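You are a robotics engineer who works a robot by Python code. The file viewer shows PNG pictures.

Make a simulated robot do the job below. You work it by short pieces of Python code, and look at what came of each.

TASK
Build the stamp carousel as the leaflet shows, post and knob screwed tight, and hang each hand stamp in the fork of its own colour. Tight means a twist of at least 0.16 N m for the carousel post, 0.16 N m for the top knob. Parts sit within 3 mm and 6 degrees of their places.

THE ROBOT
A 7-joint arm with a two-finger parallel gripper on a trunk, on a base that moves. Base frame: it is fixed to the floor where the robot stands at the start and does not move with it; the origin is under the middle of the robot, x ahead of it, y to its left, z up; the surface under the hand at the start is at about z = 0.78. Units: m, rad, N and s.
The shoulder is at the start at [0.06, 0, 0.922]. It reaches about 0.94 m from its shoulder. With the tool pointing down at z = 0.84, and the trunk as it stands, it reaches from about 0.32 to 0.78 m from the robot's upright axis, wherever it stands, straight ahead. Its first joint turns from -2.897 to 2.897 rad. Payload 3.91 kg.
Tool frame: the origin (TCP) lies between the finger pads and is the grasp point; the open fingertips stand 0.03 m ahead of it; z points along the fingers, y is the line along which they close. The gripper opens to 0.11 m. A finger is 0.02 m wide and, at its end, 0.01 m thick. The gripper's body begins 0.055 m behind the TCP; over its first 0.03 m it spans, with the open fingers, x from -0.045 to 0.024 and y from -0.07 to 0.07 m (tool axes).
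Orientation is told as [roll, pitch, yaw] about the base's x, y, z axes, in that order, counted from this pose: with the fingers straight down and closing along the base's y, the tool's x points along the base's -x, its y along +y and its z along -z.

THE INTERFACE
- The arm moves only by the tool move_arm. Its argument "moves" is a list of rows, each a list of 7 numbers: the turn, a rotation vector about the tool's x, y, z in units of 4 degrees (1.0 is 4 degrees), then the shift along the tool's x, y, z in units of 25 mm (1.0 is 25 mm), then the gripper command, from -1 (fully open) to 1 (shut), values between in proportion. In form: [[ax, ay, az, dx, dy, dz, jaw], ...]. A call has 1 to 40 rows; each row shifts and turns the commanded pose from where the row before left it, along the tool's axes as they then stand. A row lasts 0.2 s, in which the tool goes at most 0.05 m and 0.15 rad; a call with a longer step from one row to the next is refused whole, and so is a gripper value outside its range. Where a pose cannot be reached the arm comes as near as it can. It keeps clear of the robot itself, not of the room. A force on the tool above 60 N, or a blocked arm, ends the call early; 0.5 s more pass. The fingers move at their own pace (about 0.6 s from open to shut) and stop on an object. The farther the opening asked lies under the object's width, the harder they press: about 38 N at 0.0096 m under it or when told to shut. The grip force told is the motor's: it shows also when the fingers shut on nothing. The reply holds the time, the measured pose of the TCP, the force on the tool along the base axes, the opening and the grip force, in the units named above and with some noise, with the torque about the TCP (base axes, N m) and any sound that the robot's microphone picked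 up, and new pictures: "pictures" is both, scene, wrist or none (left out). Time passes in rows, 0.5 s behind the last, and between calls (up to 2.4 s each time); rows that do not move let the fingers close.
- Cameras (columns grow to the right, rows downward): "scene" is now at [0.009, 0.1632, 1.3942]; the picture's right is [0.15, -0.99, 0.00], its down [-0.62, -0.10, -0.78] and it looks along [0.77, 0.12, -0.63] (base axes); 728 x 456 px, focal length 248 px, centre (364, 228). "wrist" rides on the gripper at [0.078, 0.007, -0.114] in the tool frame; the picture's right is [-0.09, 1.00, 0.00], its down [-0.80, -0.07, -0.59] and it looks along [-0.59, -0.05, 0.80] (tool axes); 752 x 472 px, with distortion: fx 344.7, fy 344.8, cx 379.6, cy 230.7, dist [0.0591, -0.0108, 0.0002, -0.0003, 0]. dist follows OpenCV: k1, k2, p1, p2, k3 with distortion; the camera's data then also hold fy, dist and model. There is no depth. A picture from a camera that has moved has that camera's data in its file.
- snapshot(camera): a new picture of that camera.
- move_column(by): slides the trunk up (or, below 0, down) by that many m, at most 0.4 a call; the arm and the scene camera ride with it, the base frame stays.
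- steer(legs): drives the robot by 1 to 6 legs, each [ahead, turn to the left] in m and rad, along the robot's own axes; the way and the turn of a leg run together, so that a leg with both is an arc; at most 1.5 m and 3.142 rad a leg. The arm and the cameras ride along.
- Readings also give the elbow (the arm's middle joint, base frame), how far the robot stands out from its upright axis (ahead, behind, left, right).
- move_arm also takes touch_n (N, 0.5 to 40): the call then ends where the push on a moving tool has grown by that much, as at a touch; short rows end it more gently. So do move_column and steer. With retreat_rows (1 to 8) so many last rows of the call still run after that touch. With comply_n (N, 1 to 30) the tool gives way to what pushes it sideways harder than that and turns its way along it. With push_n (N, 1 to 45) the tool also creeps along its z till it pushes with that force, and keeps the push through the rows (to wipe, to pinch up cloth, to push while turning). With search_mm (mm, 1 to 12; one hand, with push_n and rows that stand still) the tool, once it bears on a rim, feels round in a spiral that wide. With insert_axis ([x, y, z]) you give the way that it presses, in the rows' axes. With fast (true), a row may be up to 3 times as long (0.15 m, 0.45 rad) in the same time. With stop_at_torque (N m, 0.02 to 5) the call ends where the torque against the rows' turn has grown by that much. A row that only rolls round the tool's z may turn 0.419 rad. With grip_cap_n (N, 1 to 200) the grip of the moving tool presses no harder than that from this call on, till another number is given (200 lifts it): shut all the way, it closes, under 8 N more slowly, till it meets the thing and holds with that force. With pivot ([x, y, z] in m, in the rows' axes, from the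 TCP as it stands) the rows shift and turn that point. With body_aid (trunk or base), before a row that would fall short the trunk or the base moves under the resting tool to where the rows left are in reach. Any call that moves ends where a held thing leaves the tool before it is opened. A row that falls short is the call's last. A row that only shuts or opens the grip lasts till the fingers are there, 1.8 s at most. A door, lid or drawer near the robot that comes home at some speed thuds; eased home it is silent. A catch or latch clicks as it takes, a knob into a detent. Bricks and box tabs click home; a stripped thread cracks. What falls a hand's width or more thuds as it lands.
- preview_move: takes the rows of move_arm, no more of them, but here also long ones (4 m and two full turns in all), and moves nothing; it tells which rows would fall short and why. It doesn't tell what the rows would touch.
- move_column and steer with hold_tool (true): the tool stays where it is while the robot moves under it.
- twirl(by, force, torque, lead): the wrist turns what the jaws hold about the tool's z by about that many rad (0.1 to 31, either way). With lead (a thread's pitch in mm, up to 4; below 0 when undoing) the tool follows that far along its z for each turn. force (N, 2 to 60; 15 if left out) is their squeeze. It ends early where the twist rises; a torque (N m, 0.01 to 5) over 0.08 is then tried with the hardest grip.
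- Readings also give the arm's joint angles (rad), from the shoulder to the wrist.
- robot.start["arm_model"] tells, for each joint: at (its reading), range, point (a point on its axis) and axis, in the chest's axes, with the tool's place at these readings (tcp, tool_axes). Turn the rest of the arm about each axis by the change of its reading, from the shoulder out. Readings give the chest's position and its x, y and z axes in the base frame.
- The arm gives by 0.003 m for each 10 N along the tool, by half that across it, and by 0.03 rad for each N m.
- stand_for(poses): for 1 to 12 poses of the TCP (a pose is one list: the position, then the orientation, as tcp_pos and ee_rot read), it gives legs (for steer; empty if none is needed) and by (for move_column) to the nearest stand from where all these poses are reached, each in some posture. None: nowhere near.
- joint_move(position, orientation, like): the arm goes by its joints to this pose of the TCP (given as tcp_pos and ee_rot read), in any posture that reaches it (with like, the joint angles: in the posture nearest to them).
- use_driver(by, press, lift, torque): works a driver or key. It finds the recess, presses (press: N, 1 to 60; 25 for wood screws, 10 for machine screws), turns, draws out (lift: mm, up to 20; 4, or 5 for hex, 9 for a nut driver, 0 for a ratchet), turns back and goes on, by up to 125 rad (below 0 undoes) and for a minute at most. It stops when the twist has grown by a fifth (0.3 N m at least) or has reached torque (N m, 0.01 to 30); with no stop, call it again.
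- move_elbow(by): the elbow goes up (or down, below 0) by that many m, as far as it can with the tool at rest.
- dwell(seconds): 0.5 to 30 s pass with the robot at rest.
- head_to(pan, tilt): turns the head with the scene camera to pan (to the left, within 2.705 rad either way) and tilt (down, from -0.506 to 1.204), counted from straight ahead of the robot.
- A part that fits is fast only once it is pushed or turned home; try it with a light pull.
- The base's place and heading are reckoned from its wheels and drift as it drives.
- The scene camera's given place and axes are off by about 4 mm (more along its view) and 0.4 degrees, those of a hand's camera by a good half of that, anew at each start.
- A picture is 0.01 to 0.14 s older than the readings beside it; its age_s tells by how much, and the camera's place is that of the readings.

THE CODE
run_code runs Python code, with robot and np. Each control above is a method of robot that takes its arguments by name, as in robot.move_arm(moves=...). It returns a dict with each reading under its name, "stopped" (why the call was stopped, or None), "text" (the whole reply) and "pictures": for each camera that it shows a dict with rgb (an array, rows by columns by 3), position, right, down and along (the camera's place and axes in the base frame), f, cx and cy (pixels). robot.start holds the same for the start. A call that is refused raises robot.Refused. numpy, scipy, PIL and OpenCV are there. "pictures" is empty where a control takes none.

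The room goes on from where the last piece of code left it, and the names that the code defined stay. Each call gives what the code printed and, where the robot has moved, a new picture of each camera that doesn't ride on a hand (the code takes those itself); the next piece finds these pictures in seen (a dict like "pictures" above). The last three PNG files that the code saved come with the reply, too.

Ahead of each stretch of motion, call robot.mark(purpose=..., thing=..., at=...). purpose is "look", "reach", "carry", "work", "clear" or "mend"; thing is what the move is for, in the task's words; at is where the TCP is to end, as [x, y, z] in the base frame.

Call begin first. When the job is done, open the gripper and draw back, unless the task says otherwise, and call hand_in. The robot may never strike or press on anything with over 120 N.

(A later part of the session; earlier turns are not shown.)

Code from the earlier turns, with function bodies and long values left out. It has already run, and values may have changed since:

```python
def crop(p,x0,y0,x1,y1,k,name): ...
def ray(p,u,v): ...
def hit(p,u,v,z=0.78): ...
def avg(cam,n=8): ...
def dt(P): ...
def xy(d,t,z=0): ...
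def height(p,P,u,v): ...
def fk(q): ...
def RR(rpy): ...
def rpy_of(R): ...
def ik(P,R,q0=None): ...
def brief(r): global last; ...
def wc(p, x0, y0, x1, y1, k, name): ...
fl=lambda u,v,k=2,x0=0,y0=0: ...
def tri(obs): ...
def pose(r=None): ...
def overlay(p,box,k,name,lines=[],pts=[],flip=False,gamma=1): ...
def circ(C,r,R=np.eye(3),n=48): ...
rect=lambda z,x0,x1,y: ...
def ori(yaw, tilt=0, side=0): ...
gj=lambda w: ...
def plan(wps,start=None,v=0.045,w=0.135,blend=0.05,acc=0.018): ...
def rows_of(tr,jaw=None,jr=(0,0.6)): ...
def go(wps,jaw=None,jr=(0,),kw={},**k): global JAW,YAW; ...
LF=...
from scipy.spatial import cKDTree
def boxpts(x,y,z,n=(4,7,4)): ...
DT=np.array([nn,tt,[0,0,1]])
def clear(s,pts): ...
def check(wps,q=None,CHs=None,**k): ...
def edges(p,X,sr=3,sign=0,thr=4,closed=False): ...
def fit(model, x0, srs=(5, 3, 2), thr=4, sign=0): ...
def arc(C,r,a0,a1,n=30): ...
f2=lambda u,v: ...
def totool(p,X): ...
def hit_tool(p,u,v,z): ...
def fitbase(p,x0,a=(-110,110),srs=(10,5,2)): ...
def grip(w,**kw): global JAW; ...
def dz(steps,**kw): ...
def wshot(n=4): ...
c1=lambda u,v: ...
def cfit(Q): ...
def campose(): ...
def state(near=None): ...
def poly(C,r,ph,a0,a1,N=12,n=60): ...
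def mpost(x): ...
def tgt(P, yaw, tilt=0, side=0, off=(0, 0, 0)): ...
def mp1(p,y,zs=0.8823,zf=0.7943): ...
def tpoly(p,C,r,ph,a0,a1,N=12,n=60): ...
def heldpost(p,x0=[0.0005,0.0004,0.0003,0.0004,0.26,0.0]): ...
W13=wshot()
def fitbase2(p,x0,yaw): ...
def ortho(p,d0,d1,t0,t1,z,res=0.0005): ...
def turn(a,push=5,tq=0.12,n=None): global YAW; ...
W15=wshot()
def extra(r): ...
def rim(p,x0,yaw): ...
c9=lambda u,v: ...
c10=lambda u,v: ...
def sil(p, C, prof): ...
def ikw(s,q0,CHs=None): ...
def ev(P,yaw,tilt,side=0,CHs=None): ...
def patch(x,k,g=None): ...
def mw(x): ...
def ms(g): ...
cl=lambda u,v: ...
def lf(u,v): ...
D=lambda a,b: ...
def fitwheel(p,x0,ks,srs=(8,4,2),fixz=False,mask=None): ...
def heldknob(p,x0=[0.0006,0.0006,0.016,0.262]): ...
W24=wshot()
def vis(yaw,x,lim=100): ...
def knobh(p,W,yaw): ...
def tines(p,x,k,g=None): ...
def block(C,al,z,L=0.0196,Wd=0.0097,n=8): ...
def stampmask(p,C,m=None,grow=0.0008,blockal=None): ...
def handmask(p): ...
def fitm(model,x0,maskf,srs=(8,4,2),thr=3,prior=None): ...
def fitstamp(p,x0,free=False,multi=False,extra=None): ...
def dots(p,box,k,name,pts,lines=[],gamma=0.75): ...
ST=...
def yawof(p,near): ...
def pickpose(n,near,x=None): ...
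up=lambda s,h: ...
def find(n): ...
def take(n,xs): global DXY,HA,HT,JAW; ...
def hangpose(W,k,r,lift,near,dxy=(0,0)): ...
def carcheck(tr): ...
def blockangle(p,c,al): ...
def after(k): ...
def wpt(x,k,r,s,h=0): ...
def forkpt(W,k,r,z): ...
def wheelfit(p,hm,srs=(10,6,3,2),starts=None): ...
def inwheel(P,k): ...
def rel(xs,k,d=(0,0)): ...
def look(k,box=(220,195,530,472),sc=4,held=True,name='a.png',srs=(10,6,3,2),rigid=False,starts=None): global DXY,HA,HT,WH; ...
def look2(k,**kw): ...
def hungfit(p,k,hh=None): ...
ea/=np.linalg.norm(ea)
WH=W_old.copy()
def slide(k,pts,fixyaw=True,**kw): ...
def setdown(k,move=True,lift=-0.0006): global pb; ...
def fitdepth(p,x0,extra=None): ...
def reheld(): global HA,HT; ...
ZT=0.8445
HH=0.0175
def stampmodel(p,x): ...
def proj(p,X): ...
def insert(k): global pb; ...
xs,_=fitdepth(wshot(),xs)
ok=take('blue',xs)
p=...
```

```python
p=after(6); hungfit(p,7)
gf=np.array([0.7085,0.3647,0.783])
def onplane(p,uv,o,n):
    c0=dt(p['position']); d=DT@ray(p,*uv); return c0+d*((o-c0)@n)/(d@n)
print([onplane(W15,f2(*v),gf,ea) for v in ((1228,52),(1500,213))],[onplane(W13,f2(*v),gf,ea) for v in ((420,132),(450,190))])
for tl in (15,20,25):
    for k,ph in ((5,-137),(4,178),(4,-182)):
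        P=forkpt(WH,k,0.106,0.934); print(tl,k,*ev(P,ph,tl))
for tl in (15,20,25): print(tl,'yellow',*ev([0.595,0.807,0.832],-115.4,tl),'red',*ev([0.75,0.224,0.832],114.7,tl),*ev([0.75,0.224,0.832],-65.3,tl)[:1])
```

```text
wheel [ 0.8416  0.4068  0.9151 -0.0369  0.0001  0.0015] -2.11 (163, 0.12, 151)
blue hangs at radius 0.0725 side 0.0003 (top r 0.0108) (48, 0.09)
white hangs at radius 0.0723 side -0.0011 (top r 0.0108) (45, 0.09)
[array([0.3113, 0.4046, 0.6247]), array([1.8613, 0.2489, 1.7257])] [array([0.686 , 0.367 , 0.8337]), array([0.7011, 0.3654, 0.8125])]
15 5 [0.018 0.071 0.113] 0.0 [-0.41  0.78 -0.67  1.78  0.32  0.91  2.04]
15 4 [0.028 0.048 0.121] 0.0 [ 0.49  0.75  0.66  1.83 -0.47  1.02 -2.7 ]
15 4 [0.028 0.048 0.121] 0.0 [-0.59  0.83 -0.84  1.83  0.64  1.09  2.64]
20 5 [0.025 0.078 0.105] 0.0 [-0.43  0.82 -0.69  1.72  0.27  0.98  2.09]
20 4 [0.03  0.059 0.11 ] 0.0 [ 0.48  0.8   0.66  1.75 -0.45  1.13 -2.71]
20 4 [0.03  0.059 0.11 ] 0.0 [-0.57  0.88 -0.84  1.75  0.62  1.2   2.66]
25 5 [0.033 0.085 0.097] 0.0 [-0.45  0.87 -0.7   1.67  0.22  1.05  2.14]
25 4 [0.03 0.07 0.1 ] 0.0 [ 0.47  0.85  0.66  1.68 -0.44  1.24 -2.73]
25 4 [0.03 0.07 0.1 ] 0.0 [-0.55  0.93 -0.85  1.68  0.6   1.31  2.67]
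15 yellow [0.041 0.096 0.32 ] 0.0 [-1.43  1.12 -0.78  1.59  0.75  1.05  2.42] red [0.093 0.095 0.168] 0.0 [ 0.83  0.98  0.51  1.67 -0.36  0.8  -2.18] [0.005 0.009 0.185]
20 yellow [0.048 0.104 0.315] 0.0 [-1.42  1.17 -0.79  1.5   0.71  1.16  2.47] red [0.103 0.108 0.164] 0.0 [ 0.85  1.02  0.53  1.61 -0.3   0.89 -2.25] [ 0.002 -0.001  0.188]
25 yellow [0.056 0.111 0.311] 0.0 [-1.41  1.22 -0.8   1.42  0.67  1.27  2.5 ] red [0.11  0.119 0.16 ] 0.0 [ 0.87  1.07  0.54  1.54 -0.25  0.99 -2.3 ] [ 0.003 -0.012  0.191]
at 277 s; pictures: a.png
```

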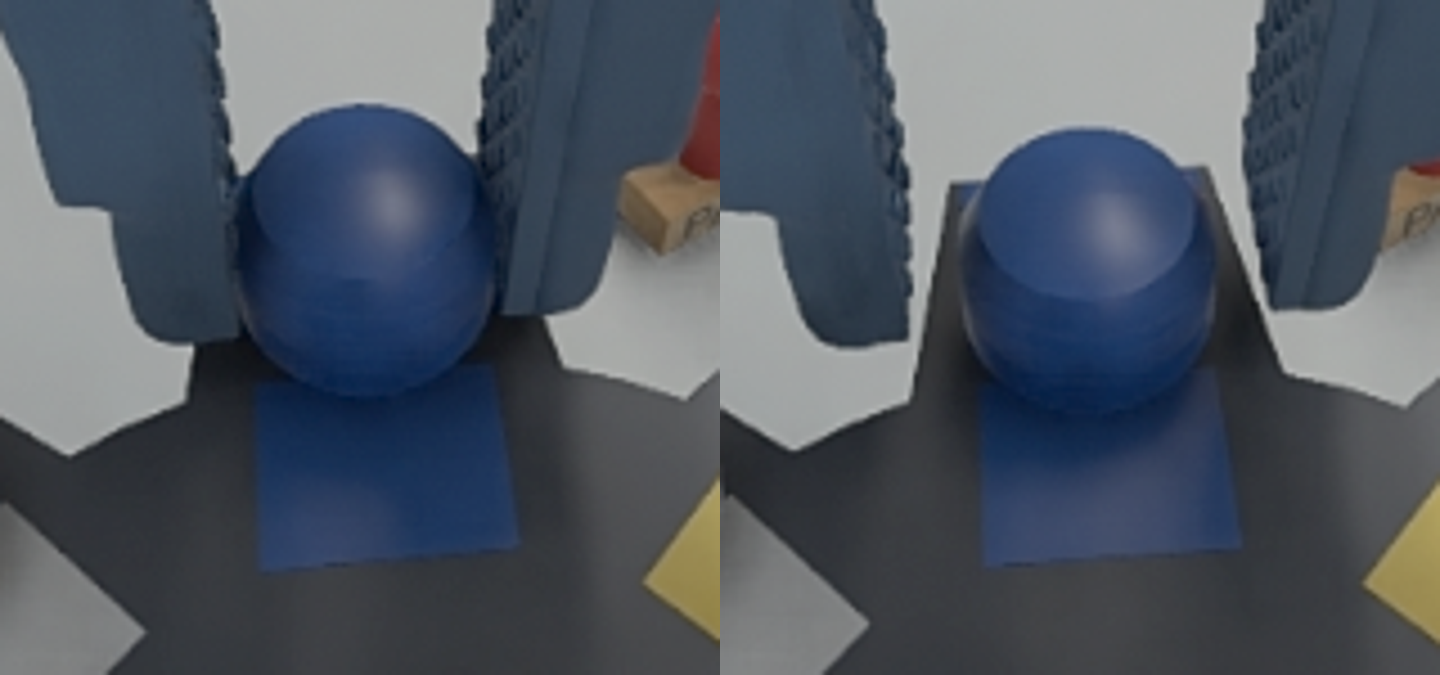

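```python
g2=dt(hit(W24,*fl(157,136,4,220,195),0.783)); print(g2,onplane(W24,fl(97,72,4,220,195),g2,ea))
G=[]
for f0,tp in ((gf+[0.004,0,0],np.array([0.648,0.371,0.99])),(g2+[0.004,0,0],g2+[-0.06,0.006,0.207])):
    G+=[f0+(tp-f0)*s for s in np.linspace(0,1,40)]
LFT=cKDTree(np.r_[LF,G]+[0.002,-0.0015,0])
TILT=np.radians(17); GO=(0,0,0.0275); ST['yellow']=[0.595,0.807,-25.4]; a=pickpose('yellow',-115); s=state()
wp=[up(s,0.085),(0.83,0.80,1.03,-1.9,TILT),up(a,0.14)+[0.02,0.015,0,0,0,0],up(a,0.06)]; bl=[0.04,0.12,0.04]
q,tr=check(wp+[a],blend=bl+[0.01],acc=0.013); t=robot.preview_move(moves=rows_of(tr))['text']; print(t); print(tr[:6])
```

```text
[0.7379 0.6124 0.783 ] [0.7291 0.6133 0.8129]
n 23 min hand-leaflet, arm-leaflet, wall, -ikerr [ 0.0454  0.1002  0.0943 -0.    ] at [23 23 11  7] q end [-1.43  1.13 -0.78  1.55  0.73  1.1   2.44] q7 1.31 2.52
every row is in reach
[[ 0.839   0.3363  0.9541 -1.5947  0.1407 -0.0023]
 [ 0.839   0.3363  0.9628 -1.5947  0.1407 -0.0023]
 [ 0.839   0.3363  0.9838 -1.5947  0.1407 -0.0023]
 [ 0.8389  0.3389  1.017  -1.5964  0.1416 -0.0023]
 [ 0.8383  0.3728  1.0383 -1.6188  0.153  -0.0021]
 [ 0.8374  0.4158  1.0375 -1.647   0.1674 -0.0019]]
at 277 s; pictures: scene
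```

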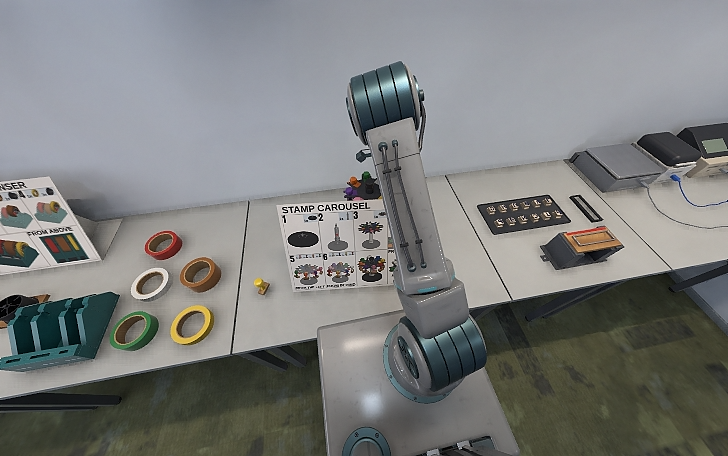

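```python
robot.mark(purpose='reach',thing='yellow hand stamp',at=list(xy(*a[:3])))
r=go(wp,jaw=0.046,jr=(0.2,),blend=bl,acc=0.013)
```

```text
t 281.3 tcp [0.7885 0.6359 0.9179] rot [ 0.003 -0.297 -2.274] F [0.1, -0.5, 0.0] T [0.0, 0.0, 0.01] w 0.0457 ff 0.2 stop None
   q [-1.206, 0.887, -0.417, 1.562, 0.29, 1.056, 2.733] base [0.3252, 0.3343, -0.244] chest [0.3246, 0.335, 1.1235]
   rows 21 state [ 0.6     0.8149  0.9185 -2.017   0.2983  0.0012] err [ 0.0021  0.001   0.0001 -0.0029  0.0015  0.0012]
    ["joints allow a turn about the tool's z of: [0.698, -6.283]"]
at 281 s; pictures: scene
```

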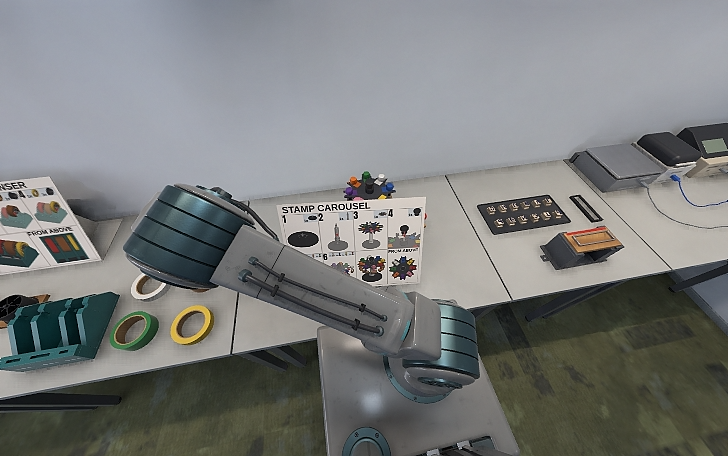

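```python
xs=find('yellow'); xs,_=fitdepth(wshot(),xs)
```

```text
stamp [ 0.594   0.8093  0.8445 -0.4652  0.      0.    ] deg -26.7 (93, 0.45, 58)
depthfit [ 0.5926  0.8066  0.8402 -0.4619 -0.0004  0.0002] -26.5 (140, 0.2, 115)
at 281 s; pictures: a.png
```

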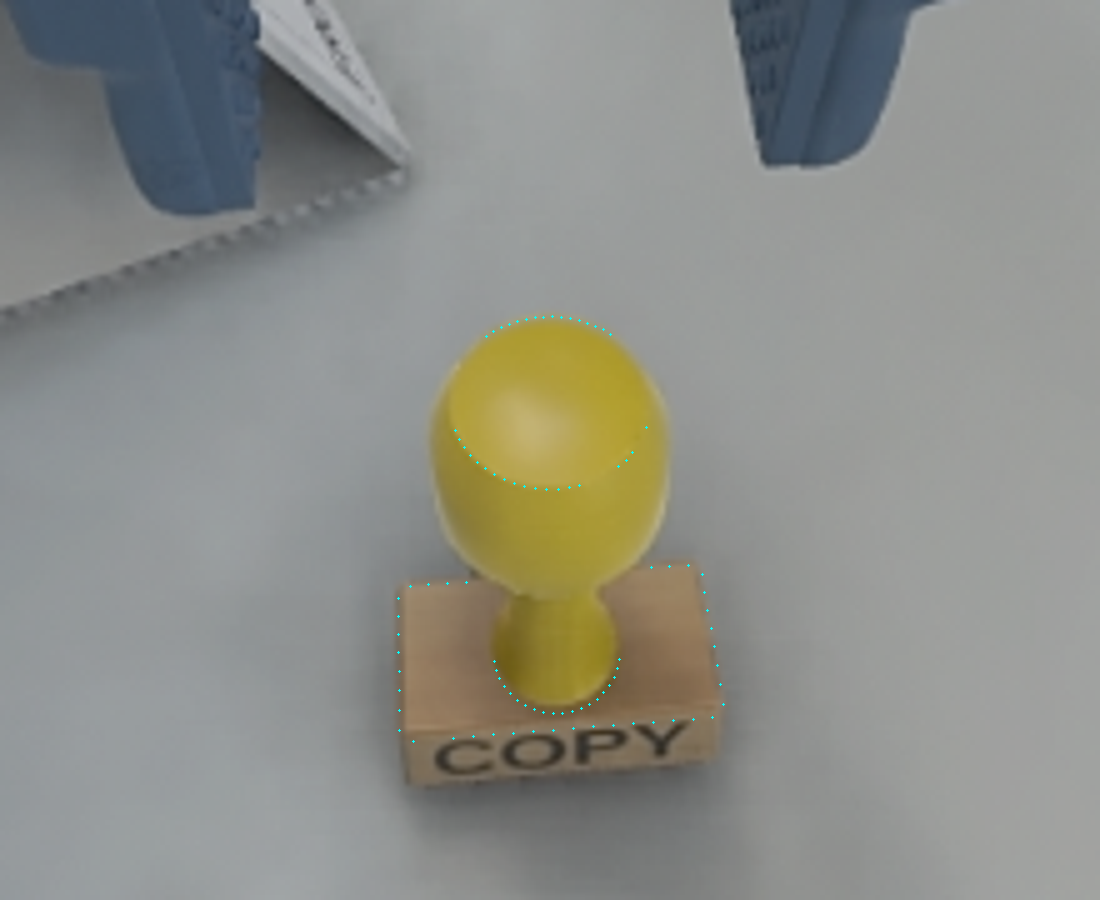

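```python
GO=(0,0,0.0258)
ok=take('yellow',xs)
if ok:
    reheld()
    b=hangpose(WH,5,0.106,0.008,-2.4); b0=hangpose(WH,5,0.118,0.009,-2.4); s=state()
    wp=[up(s,0.15)+[0.012,0.015,0,0,0,0],(0.83,0.81,1.05,-2.1,TILT),(0.82,0.42,1.075,-2.3,TILT),up(b0,0.085),b0,b]; bl=[0.06,0.12,0.06,0.025,0.012]
    q,tr=check(wp,blend=bl,acc=0.011); carcheck(tr); print(robot.preview_move(moves=rows_of(tr))['text'])
```

```text
t 283.0 tcp [0.7844 0.636  0.8573] rot [ 0.002 -0.289 -2.293] F [0.2, 0.2, -0.2] T [0.0, 0.02, 0.01] w 0.0457 ff 0.1 stop None
   q [-1.189, 0.99, -0.386, 1.564, 0.337, 0.948, 2.731] base [0.3252, 0.3343, -0.244] chest [0.3245, 0.335, 1.1235]
   rows 6 state [ 0.5948  0.8145  0.8578 -2.0345  0.2902 -0.0013] err [-0.0006  0.0014  0.0009 -0.0018 -0.0065 -0.0013]
    ["joints allow a turn about the tool's z of: [0.698, -6.283]"]
stamp [ 0.5906  0.8057  0.8402 -0.4657  0.      0.    ] deg -26.7 (100, 0.64, 46)
equator in tool [-0.0019  0.0002  0.0275]
t 284.1 tcp [0.7845 0.636  0.8578] rot [ 0.004 -0.289 -2.291] F [0.0, -0.1, 0.4] T [0.01, 0.0, -0.01] w 0.026 ff 17.1 stop None
   q [-1.176, 0.984, -0.367, 1.564, 0.312, 0.946, 2.747] base [0.3252, 0.3343, -0.244] chest [0.3244, 0.3349, 1.123]
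stamp [ 0.591   0.8055  0.8402 -0.4562 -0.0001  0.0006] deg -26.1 (102, 0.36, 62)
held [-0.0042  0.0005  0.0201] 90.39380449997897
depthfit [ 0.5931  0.8092  0.8444 -0.4608 -0.0006 -0.0006] -26.4 (145, 0.11, 138)
held [-0.0013  0.0007  0.0148] 90.12733878882982
n 25 min hand-leaflet, arm-leaflet, wall, -ikerr [ 0.0178  0.0689  0.0668 -0.    ] at [22 23 17 17] q end [-0.42  0.8  -0.68  1.76  0.3   0.93  2.06] q7 2.06 2.55
radius, stamp bottom z: [(0.473, 0.78), (0.473, 0.788), (0.474, 0.805), (0.475, 0.834), (0.477, 0.872), (0.473, 0.913), (0.456, 0.937), (0.437, 0.946), (0.42, 0.954), (0.398, 0.963), (0.366, 0.97), (0.326, 0.976), (0.283, 0.98), (0.241, 0.982), (0.198, 0.985), (0.155, 0.988), (0.113, 0.991), (0.072, 0.993), (0.038, 0.993), (0.045, 0.987), (0.082, 0.975), (0.115, 0.953), (0.118, 0.916), (0.118, 0.89), (0.111, 0.877), (0.106, 0.877)]
every row is in reach
at 284 s; pictures: scene, a.png
```

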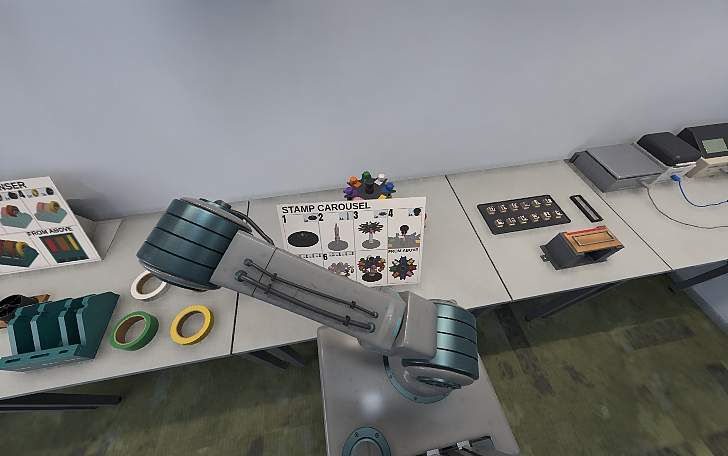

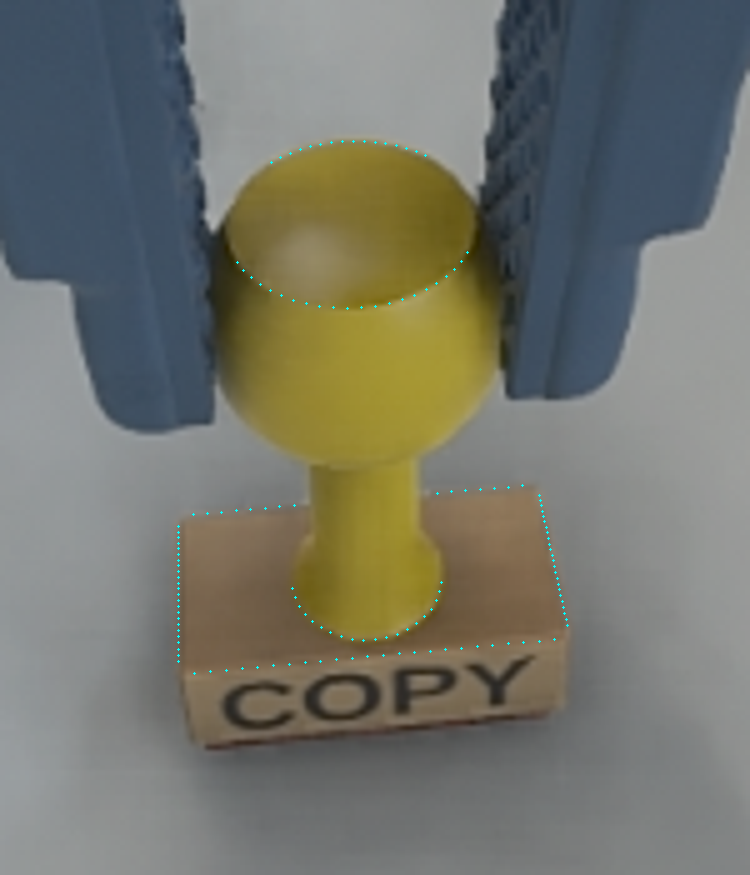

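```python
b=hangpose(WH,5,0.105,0.008,-2.4)
def around(b,k,dphi,r):
    a=WH[3]+k*np.pi/4; return b+np.r_[r*np.array([np.cos(a+dphi),np.sin(a+dphi)])-0.105*np.array([np.cos(a),np.sin(a)]),0.001,0,0,0]
b0=around(b,5,np.radians(18),0.126)
wp=[up(s,0.15)+[0.012,0.015,0,0,0,0],(0.83,0.81,1.05,-2.1,TILT),(0.825,0.42,1.085,-2.3,TILT),up(b0,0.095),b0,b]; bl=[0.06,0.12,0.06,0.025,0.012]
q,tr=check(wp,blend=bl,acc=0.010); carcheck(tr[-9:])
robot.mark(purpose='carry',thing='yellow hand stamp',at=list(xy(*hangpose(WH,5,0.072,0,-2.4)[:3])))
r=go(wp,blend=bl,acc=0.010)
```

```text
n 26 min hand-leaflet, arm-leaflet, wall, -ikerr [ 0.0291  0.0742  0.0623 -0.    ] at [26 26 17 18] q end [-0.42  0.8  -0.68  1.75  0.3   0.94  2.06] q7 2.02 2.55
radius, stamp bottom z: [(0.027, 1.002), (0.046, 0.995), (0.086, 0.984), (0.123, 0.964), (0.126, 0.92), (0.126, 0.885), (0.114, 0.877), (0.107, 0.877), (0.105, 0.877)]
t 289.8 tcp [0.8313 0.1329 0.955 ] rot [ 0.    -0.299 -2.649] F [0.3, -0.4, -0.6] T [0.01, 0.0, 0.02] w 0.026 ff 17.0 stop None
   q [-0.363, 0.777, -0.595, 1.749, 0.225, 0.929, 2.126] base [0.3252, 0.3343, -0.244] chest [0.3245, 0.3347, 1.123]
   rows 26 state [ 0.7685  0.3395  0.9548 -2.392   0.2995 -0.0027] err [ 0.0002 -0.0001  0.0001  0.0033  0.0028 -0.0027]
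    ["joints allow a turn about the tool's z of: [1.571, -6.109]"]
at 290 s; pictures: scene
```

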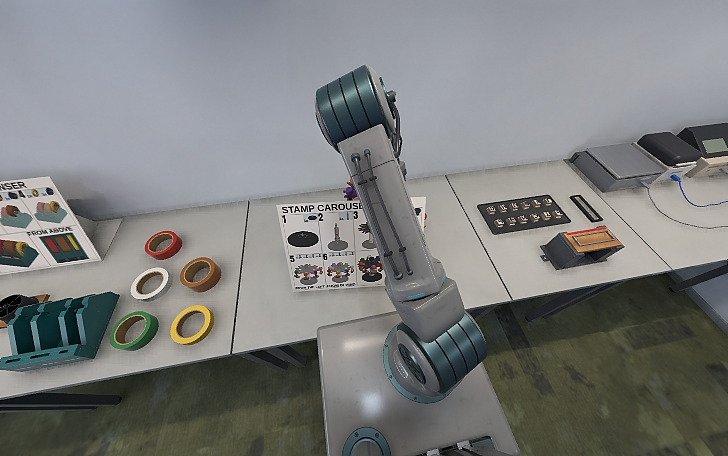

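```python
p=look(5,box=(180,195,570,472),sc=3.5)
```

```text
wheel [ 0.8399  0.4069  0.9163 -0.0365  0.0037 -0.0026] -2.09 (126, 0.11, 114)
stamp [ 0.7649  0.3353  0.941  -0.8103  0.0003  0.0008] deg -46.4 (59, 0.1, 50)
slip [ 0.0001  0.0001 -0.    ] 0.5
yellow radius 0.1033 side 0.0013 head over plate 0.0068 block angle err 0.2
at 290 s; pictures: a.png
```

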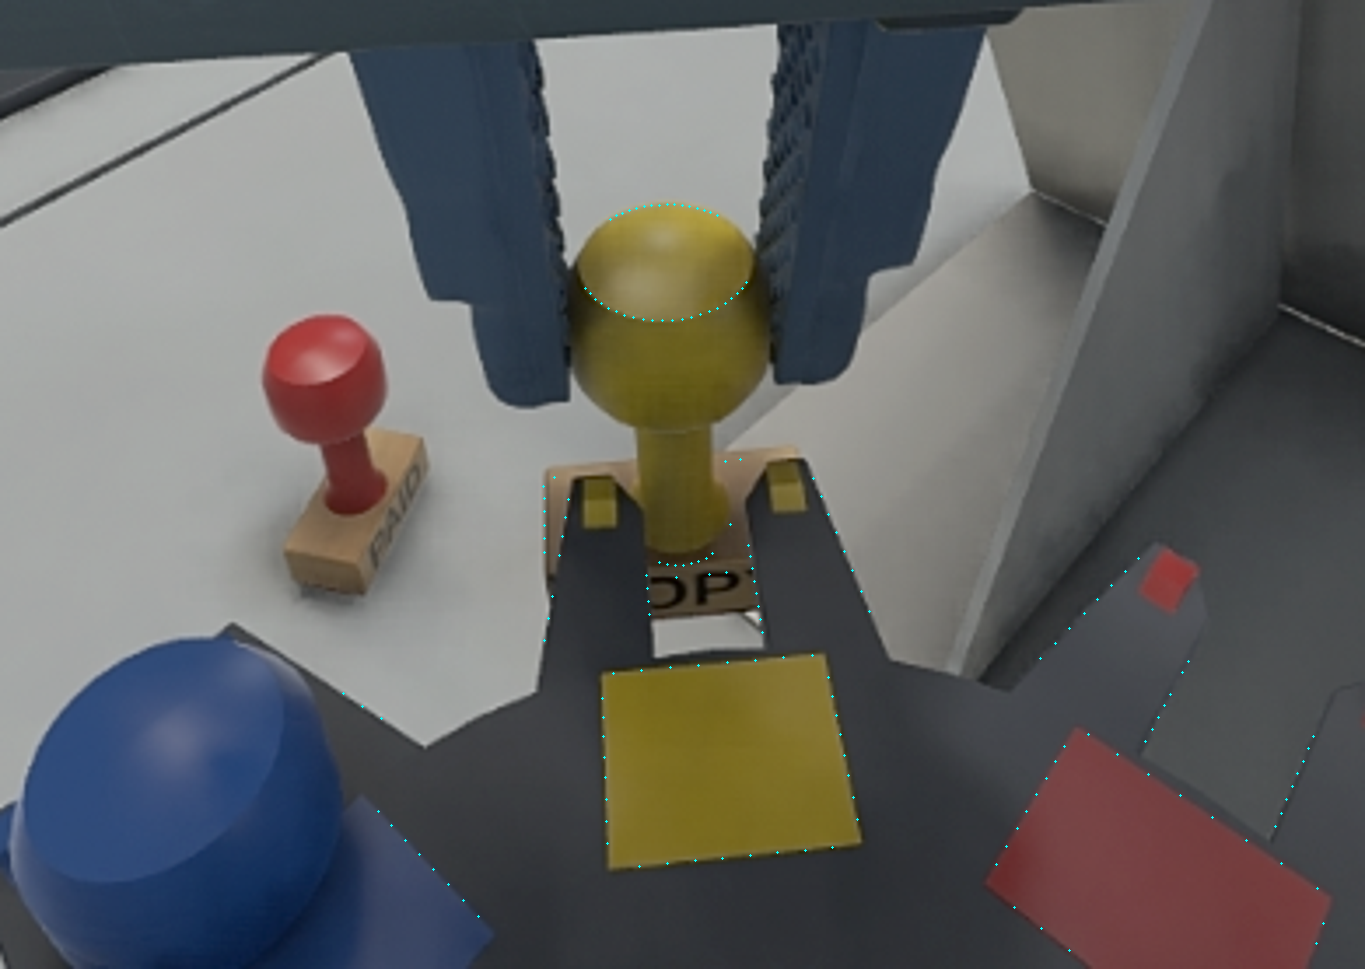

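```python
DXY=np.array([-0.0004,-0.0002])
xr,_=fitstamp(p,[*ST['red'][:2],ZT,np.radians(ST['red'][2])],multi=True)
SL=[(0.097,0.008),(0.077,0.006),(0.0717,0.0010)]
done=insert(5)
```

```text
stamp [0.7507 0.22   0.8445 0.4105 0.     0.    ] deg 23.5 (98, 0.27, 87)
t 291.6 tcp [0.8584 0.149  0.9486] rot [ 0.    -0.301 -2.649] F [0.0, -0.6, -0.4] T [-0.02, 0.02, 0.0] w 0.026 ff 17.2 stop None
   q [-0.377, 0.826, -0.579, 1.66, 0.241, 0.976, 2.164] base [0.3252, 0.3343, -0.244] chest [0.3244, 0.3347, 1.123]
   rows 8 state [ 0.7911  0.3612  0.9493 -2.3915  0.3017 -0.0046] err [-0.0002 -0.0014  0.0004  0.0005  0.0021 -0.0019]
    ["joints allow a turn about the tool's z of: [1.396, -6.109]"]
wheel [ 0.8404  0.4071  0.9163 -0.0262  0.0013 -0.0016] -1.5 (100, 0.12, 92)
yellow radius 0.0734 side -0.0001 head over plate 0.0013 block angle err -0.4
t 292.1 tcp [0.8586 0.149  0.9486] rot [ 0.    -0.301 -2.649] F [0.6, 0.4, 0.9] T [0.0, -0.02, -0.01] w 0.0359 ff 0.0 stop None
   q [-0.377, 0.827, -0.579, 1.66, 0.241, 0.976, 2.164] base [0.3252, 0.3343, -0.244] chest [0.3244, 0.3347, 1.123]
at 292 s; pictures: scene, a.png
```

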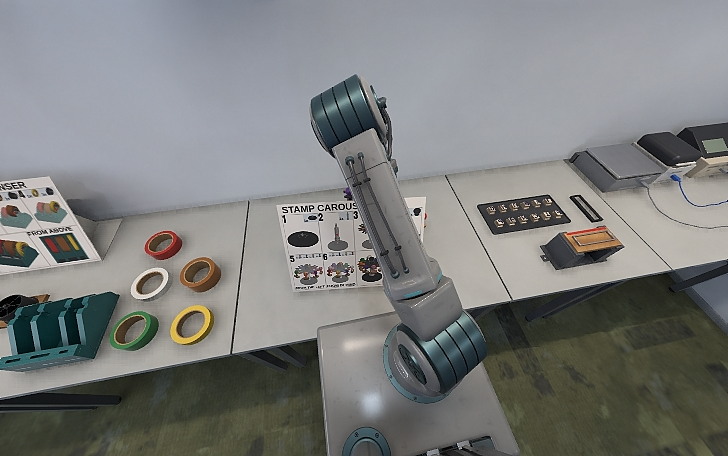

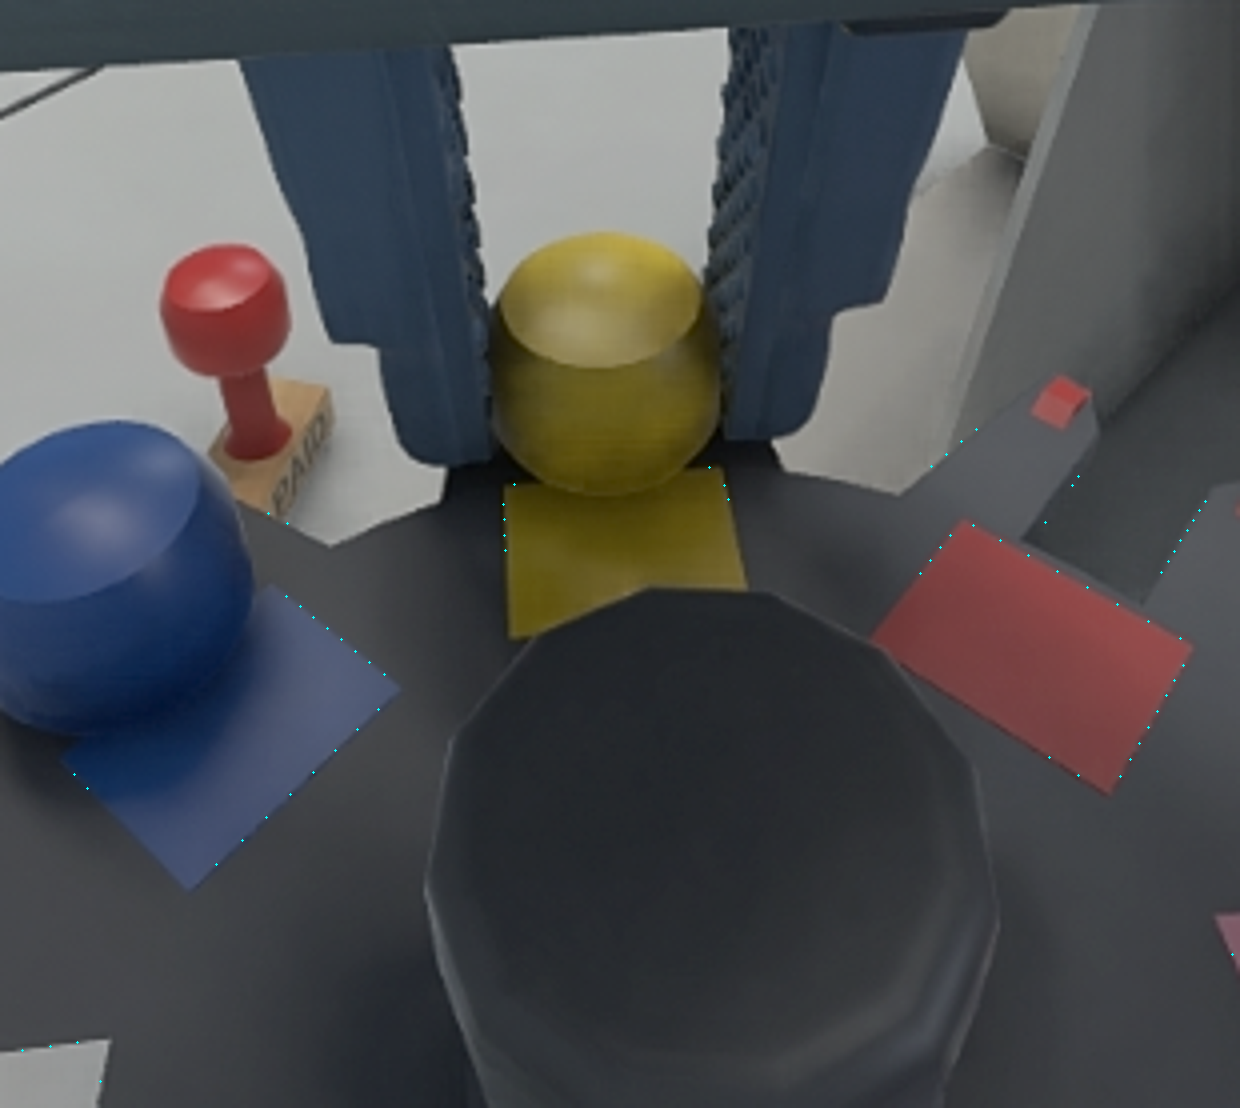

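```python
p=after(5); hungfit(p,6)
TILT=np.radians(20); GO=(0,0,0.028); ST['red']=[0.7503,0.224,24.2]; a=pickpose('red',114); s=state()
wp=[up(s,0.08)+[0.004,0,0,0,0,0],(0.835,0.27,1.04,-1.2,0.15),(0.835,0.18,1.01,0.5,0.15),up(a,0.11)+[0.008,-0.01,0,-0.15,0,0],up(a,0.06)]; bl=[0.035,0.05,0.05,0.025]
q,tr=check(wp+[a],blend=bl+[0.01],acc=0.012,w=0.145); t=robot.preview_move(moves=rows_of(tr))['text']; print(t); print(tr[:5])
HT=np.array([-0.002,0.0006,0.0175]); HA=np.pi/2
b=hangpose(WH,4,0.110,0.008,3.1)
wp2=[up(a,0.10),b+[0.002,-0.11,0.003,-0.2,0,0],b+[0,-0.05,0.001,0,0,0],b]
q2,tr2=check(wp2,q=q,start=a,blend=[0.04,0.03,0.02],acc=0.010)
print(robot.preview_move(moves=rows_of(np.r_[tr[::3],tr2[::2],tr2[-1:]]))['text'])
```

```text
wheel [ 0.8399  0.4072  0.9162 -0.0257  0.0029 -0.003 ] -1.47 (100, 0.1, 92)
yellow hangs at radius 0.0726 side 0.0004 (top r 0.0108) (48, 0.07)
blue hangs at radius 0.0724 side 0.0000 (top r 0.0107) (46, 0.1)
n 37 min hand-leaflet, arm-leaflet, wall, -ikerr [ 0.0461  0.0946  0.0842 -0.    ] at [2 0 3 5] q end [ 0.85  1.02  0.53  1.61 -0.29  0.9  -2.25] q7 -2.27 2.1
every row is in reach
[[ 0.7913  0.3612  0.9493 -2.3916  0.3013 -0.0045]
 [ 0.7917  0.3612  0.9576 -2.3916  0.3013 -0.0045]
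 [ 0.7927  0.3612  0.9776 -2.3916  0.3013 -0.0045]
 [ 0.7951  0.3594  1.0092 -2.3681  0.2983 -0.0044]
 [ 0.8005  0.3487  1.0259 -2.2285  0.2806 -0.0039]]
n 16 min hand-leaflet, arm-leaflet, wall, -ikerr [ 0.0324  0.0546  0.1142 -0.    ] at [16 16 11  1] q end [ 0.49  0.79  0.66  1.78 -0.45  1.12 -2.72] q7 -2.77 -2.25
every row is in reach
at 292 s; pictures: scene, a.png
```

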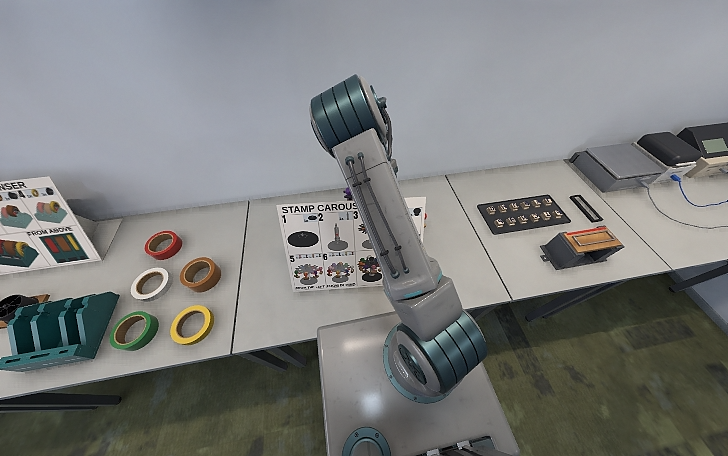

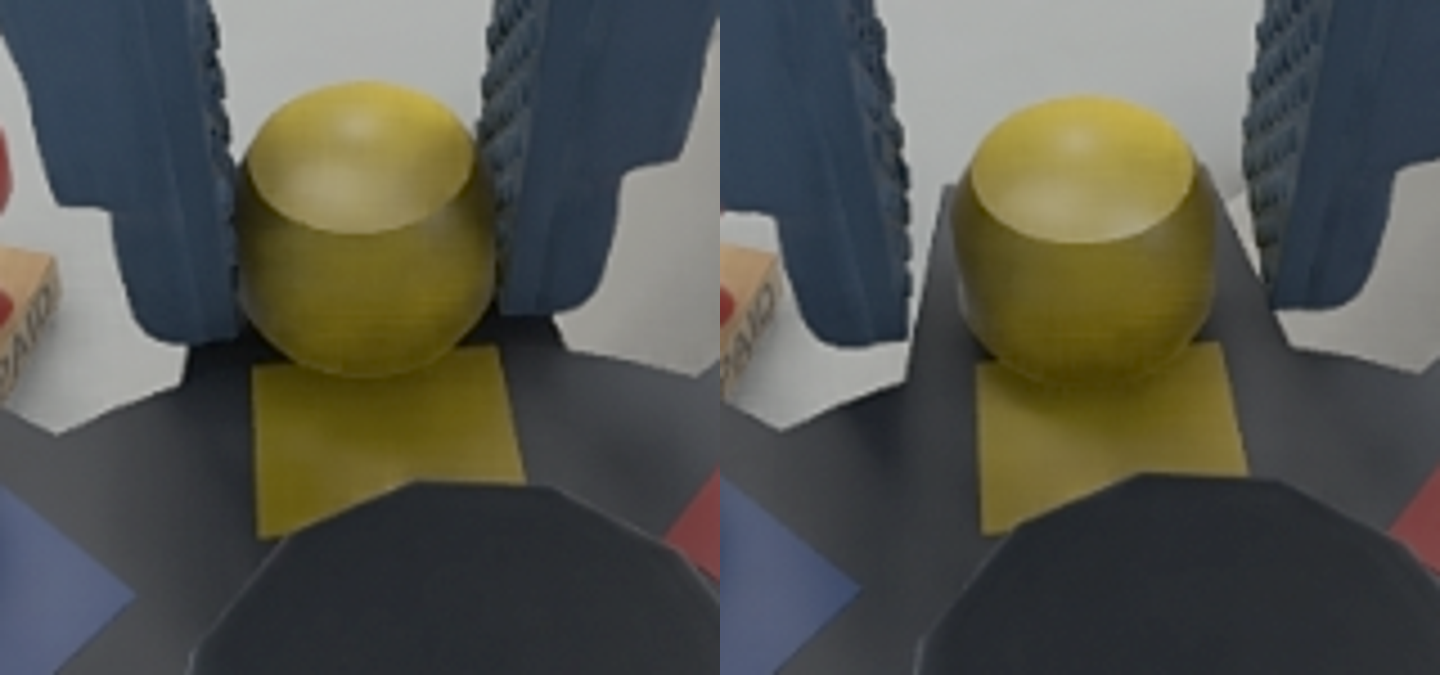

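```python
robot.mark(purpose='reach',thing='red hand stamp',at=list(xy(*a[:3])))
r=go(wp,jaw=0.046,jr=(0.15,),blend=bl,acc=0.012,w=0.145)
```

```text
t 299.7 tcp [0.7871 0.0167 0.9158] rot [-0.004 -0.348  1.738] F [0.2, 0.0, -0.6] T [-0.01, 0.03, 0.0] w 0.0458 ff 0.0 stop None
   q [0.939, 0.948, 0.675, 1.625, -0.356, 1.004, -2.168] base [0.3252, 0.3343, -0.244] chest [0.3244, 0.3344, 1.1231]
   rows 36 state [ 0.7557  0.2183  0.9165  1.9957  0.3489 -0.0051] err [ 0.0014  0.0023 -0.0021  0.0025 -0.0002 -0.0051]
    ["joints allow a turn about the tool's z of: [6.109, -1.396]"]
at 300 s; pictures: scene
```

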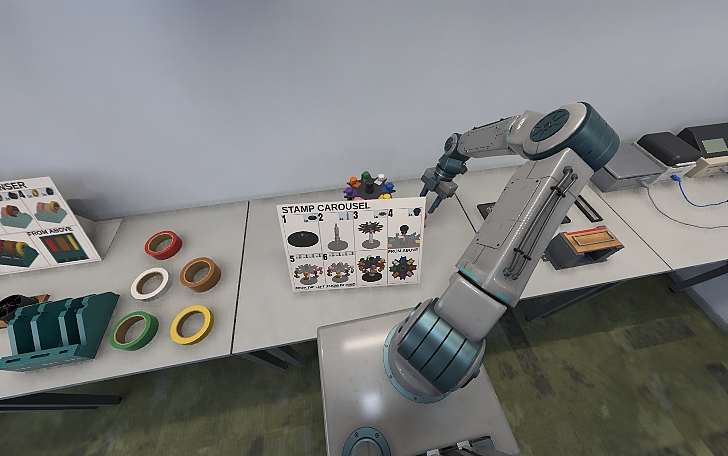

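```python
xs=find('red'); p=wshot(); x2,_=fitdepth(p,xs); Wr=p; wc(p,0,100,752,472,2,'b.png')
```

```text
stamp [0.7505 0.224  0.8445 0.4066 0.     0.    ] deg 23.3 (99, 0.36, 74)
depthfit [ 0.7504  0.2242  0.8442  0.4402 -0.0002  0.0004] 25.2 (144, 0.29, 109)
at 300 s; pictures: a.png, b.png
```

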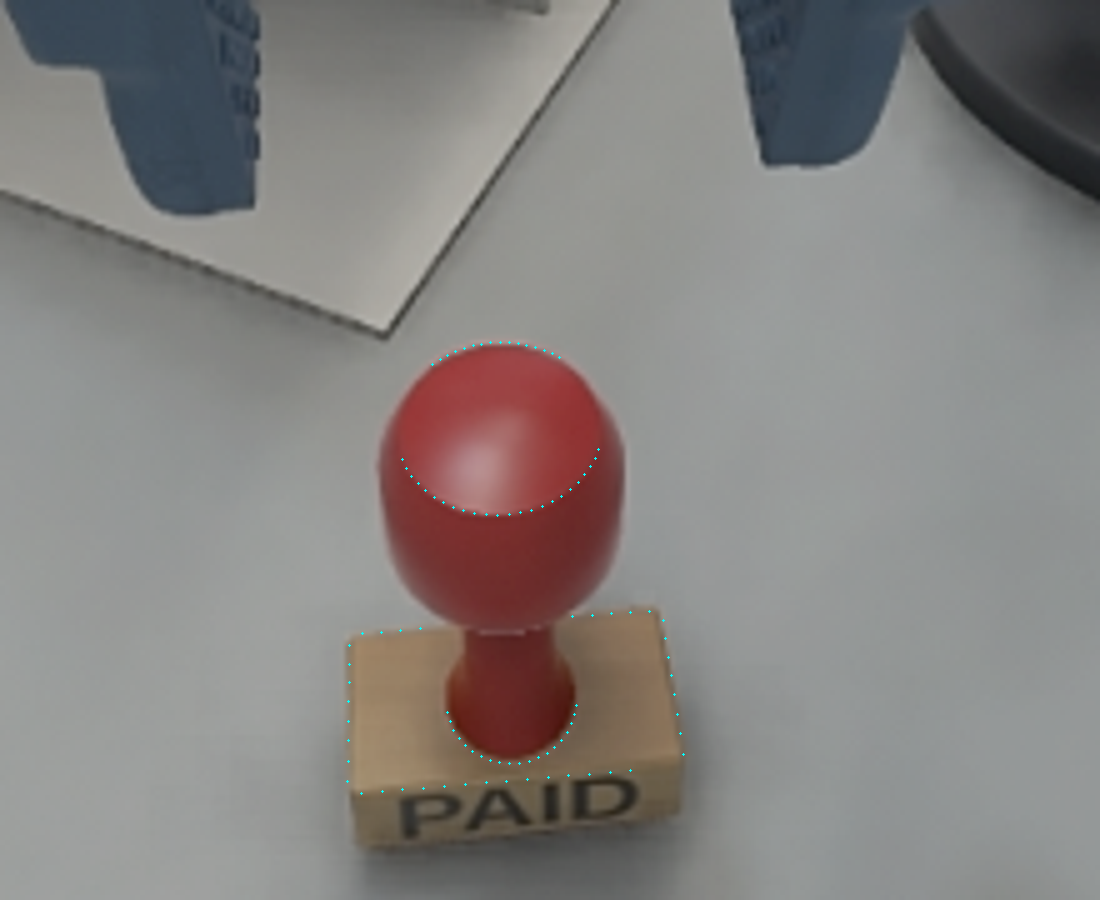

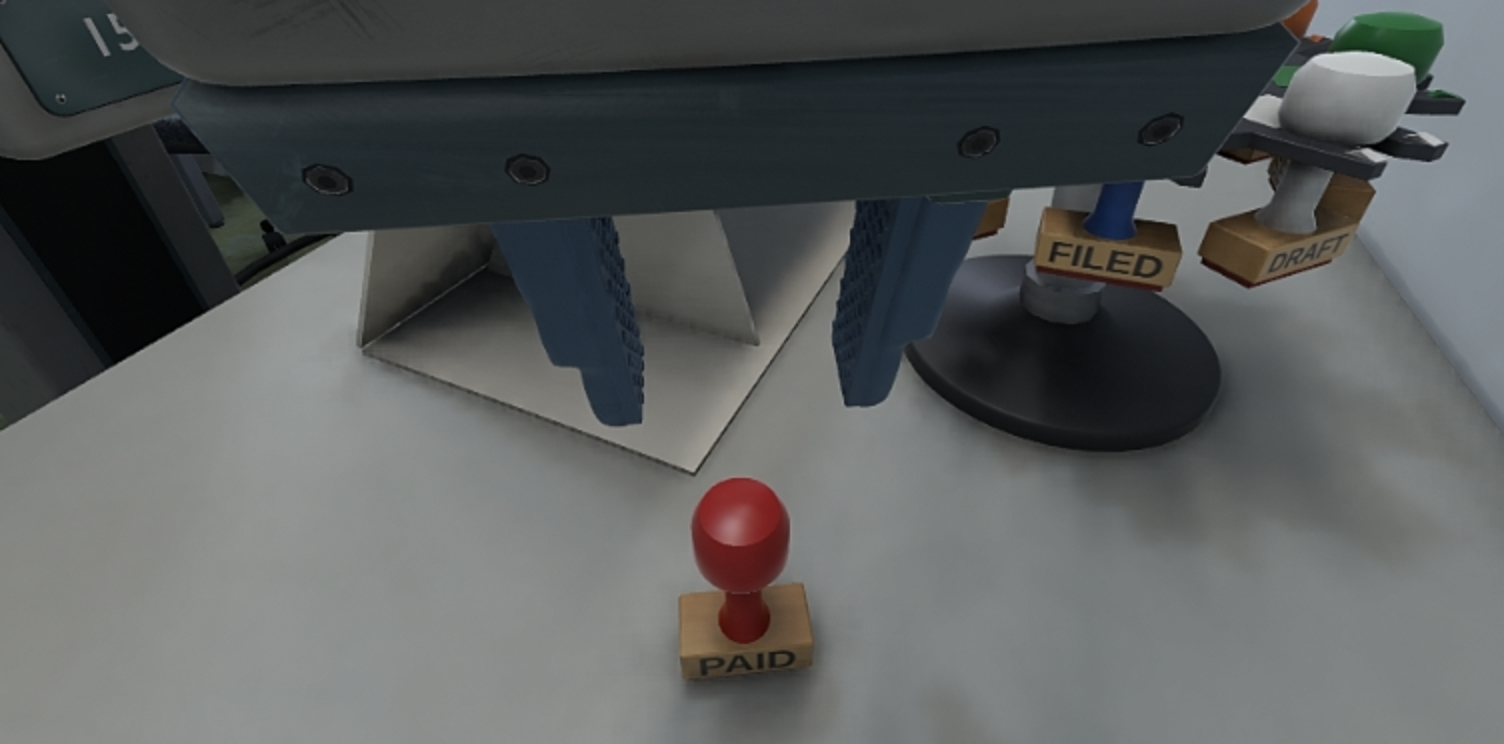

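```python
def idealblocks(W,ks):
    L=[]
    for k in ks:
        for h in (HH-0.0503,HH-0.0623):
            L.append(wpt(W,k,0.0724+0.01*np.array([-1,1,1,-1,-1]),0.02*np.array([-1,-1,1,1,-1]),h))
    return L
overlay(Wr,(480,95,752,260),5,'b.png',idealblocks(WH+[0,0.003,0,0,0,0],(5,6,7)),flip=True,gamma=0.7)
xs[3]=np.radians(24.2)
ok=take('red',xs)
if ok:
    reheld(); WH[:2]=[0.8395,0.4095]
    b=hangpose(WH,4,0.110,0.008,3.1); s=state()
    wp=[up(s,0.10),b+[0.002,-0.11,0.003,-0.2,0,0],b+[0,-0.05,0.001,0,0,0],b]; bl=[0.04,0.03,0.02]
    q,tr=check(wp,blend=bl,acc=0.009); carcheck(tr); print(robot.preview_move(moves=rows_of(tr))['text'])
```

```text
t 301.3 tcp [0.7828 0.0155 0.8593] rot [-0.004 -0.348  1.737] F [0.5, 0.4, -0.7] T [0.0, 0.01, 0.0] w 0.0458 ff 0.1 stop None
   q [0.916, 1.045, 0.627, 1.611, -0.4, 0.92, -2.171] base [0.3252, 0.3343, -0.244] chest [0.3243, 0.3346, 1.1231]
   rows 6 state [ 0.7541  0.2137  0.8602  1.9932  0.3495 -0.0044] err [-0.0004 -0.0022  0.0017  0.      0.0005 -0.0044]
    ["joints allow a turn about the tool's z of: [6.283, -1.222]"]
stamp [0.7512 0.2218 0.8445 0.4251 0.     0.    ] deg 24.4 (102, 0.37, 66)
equator in tool [ 0.0016 -0.0006  0.0295]
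t 302.6 tcp [0.7861 0.0142 0.8597] rot [ 0.002 -0.342  1.735] F [-0.1, -0.4, 0.3] T [0.0, 0.01, -0.03] w 0.0259 ff 18.4 stop None
   q [0.909, 1.045, 0.623, 1.607, -0.401, 0.92, -2.166] base [0.3252, 0.3343, -0.244] chest [0.3244, 0.3346, 1.1231]
stamp [ 0.7507  0.2222  0.8445  0.4219 -0.0002  0.    ] deg 24.2 (101, 0.26, 69)
held [-0.0035  0.0007  0.0175] 90.10796662017518
depthfit [ 0.7506  0.2225  0.8443  0.4215 -0.0001 -0.0001] 24.2 (146, 0.2, 112)
held [-0.0036  0.0007  0.0178] 90.08526266060741
n 16 min hand-leaflet, arm-leaflet, wall, -ikerr [ 0.0333  0.0556  0.113  -0.    ] at [16 16 11 10] q end [ 0.48  0.79  0.66  1.77 -0.45  1.12 -2.72] q7 -2.77 -2.25
radius, stamp bottom z: [(0.207, 0.78), (0.207, 0.786), (0.207, 0.801), (0.207, 0.825), (0.205, 0.857), (0.197, 0.874), (0.188, 0.879), (0.179, 0.881), (0.171, 0.881), (0.164, 0.881), (0.155, 0.881), (0.143, 0.88), (0.128, 0.88), (0.116, 0.879), (0.111, 0.878), (0.11, 0.878), (0.11, 0.878)]
every row is in reach
at 303 s; pictures: scene, b.png, a.png
```

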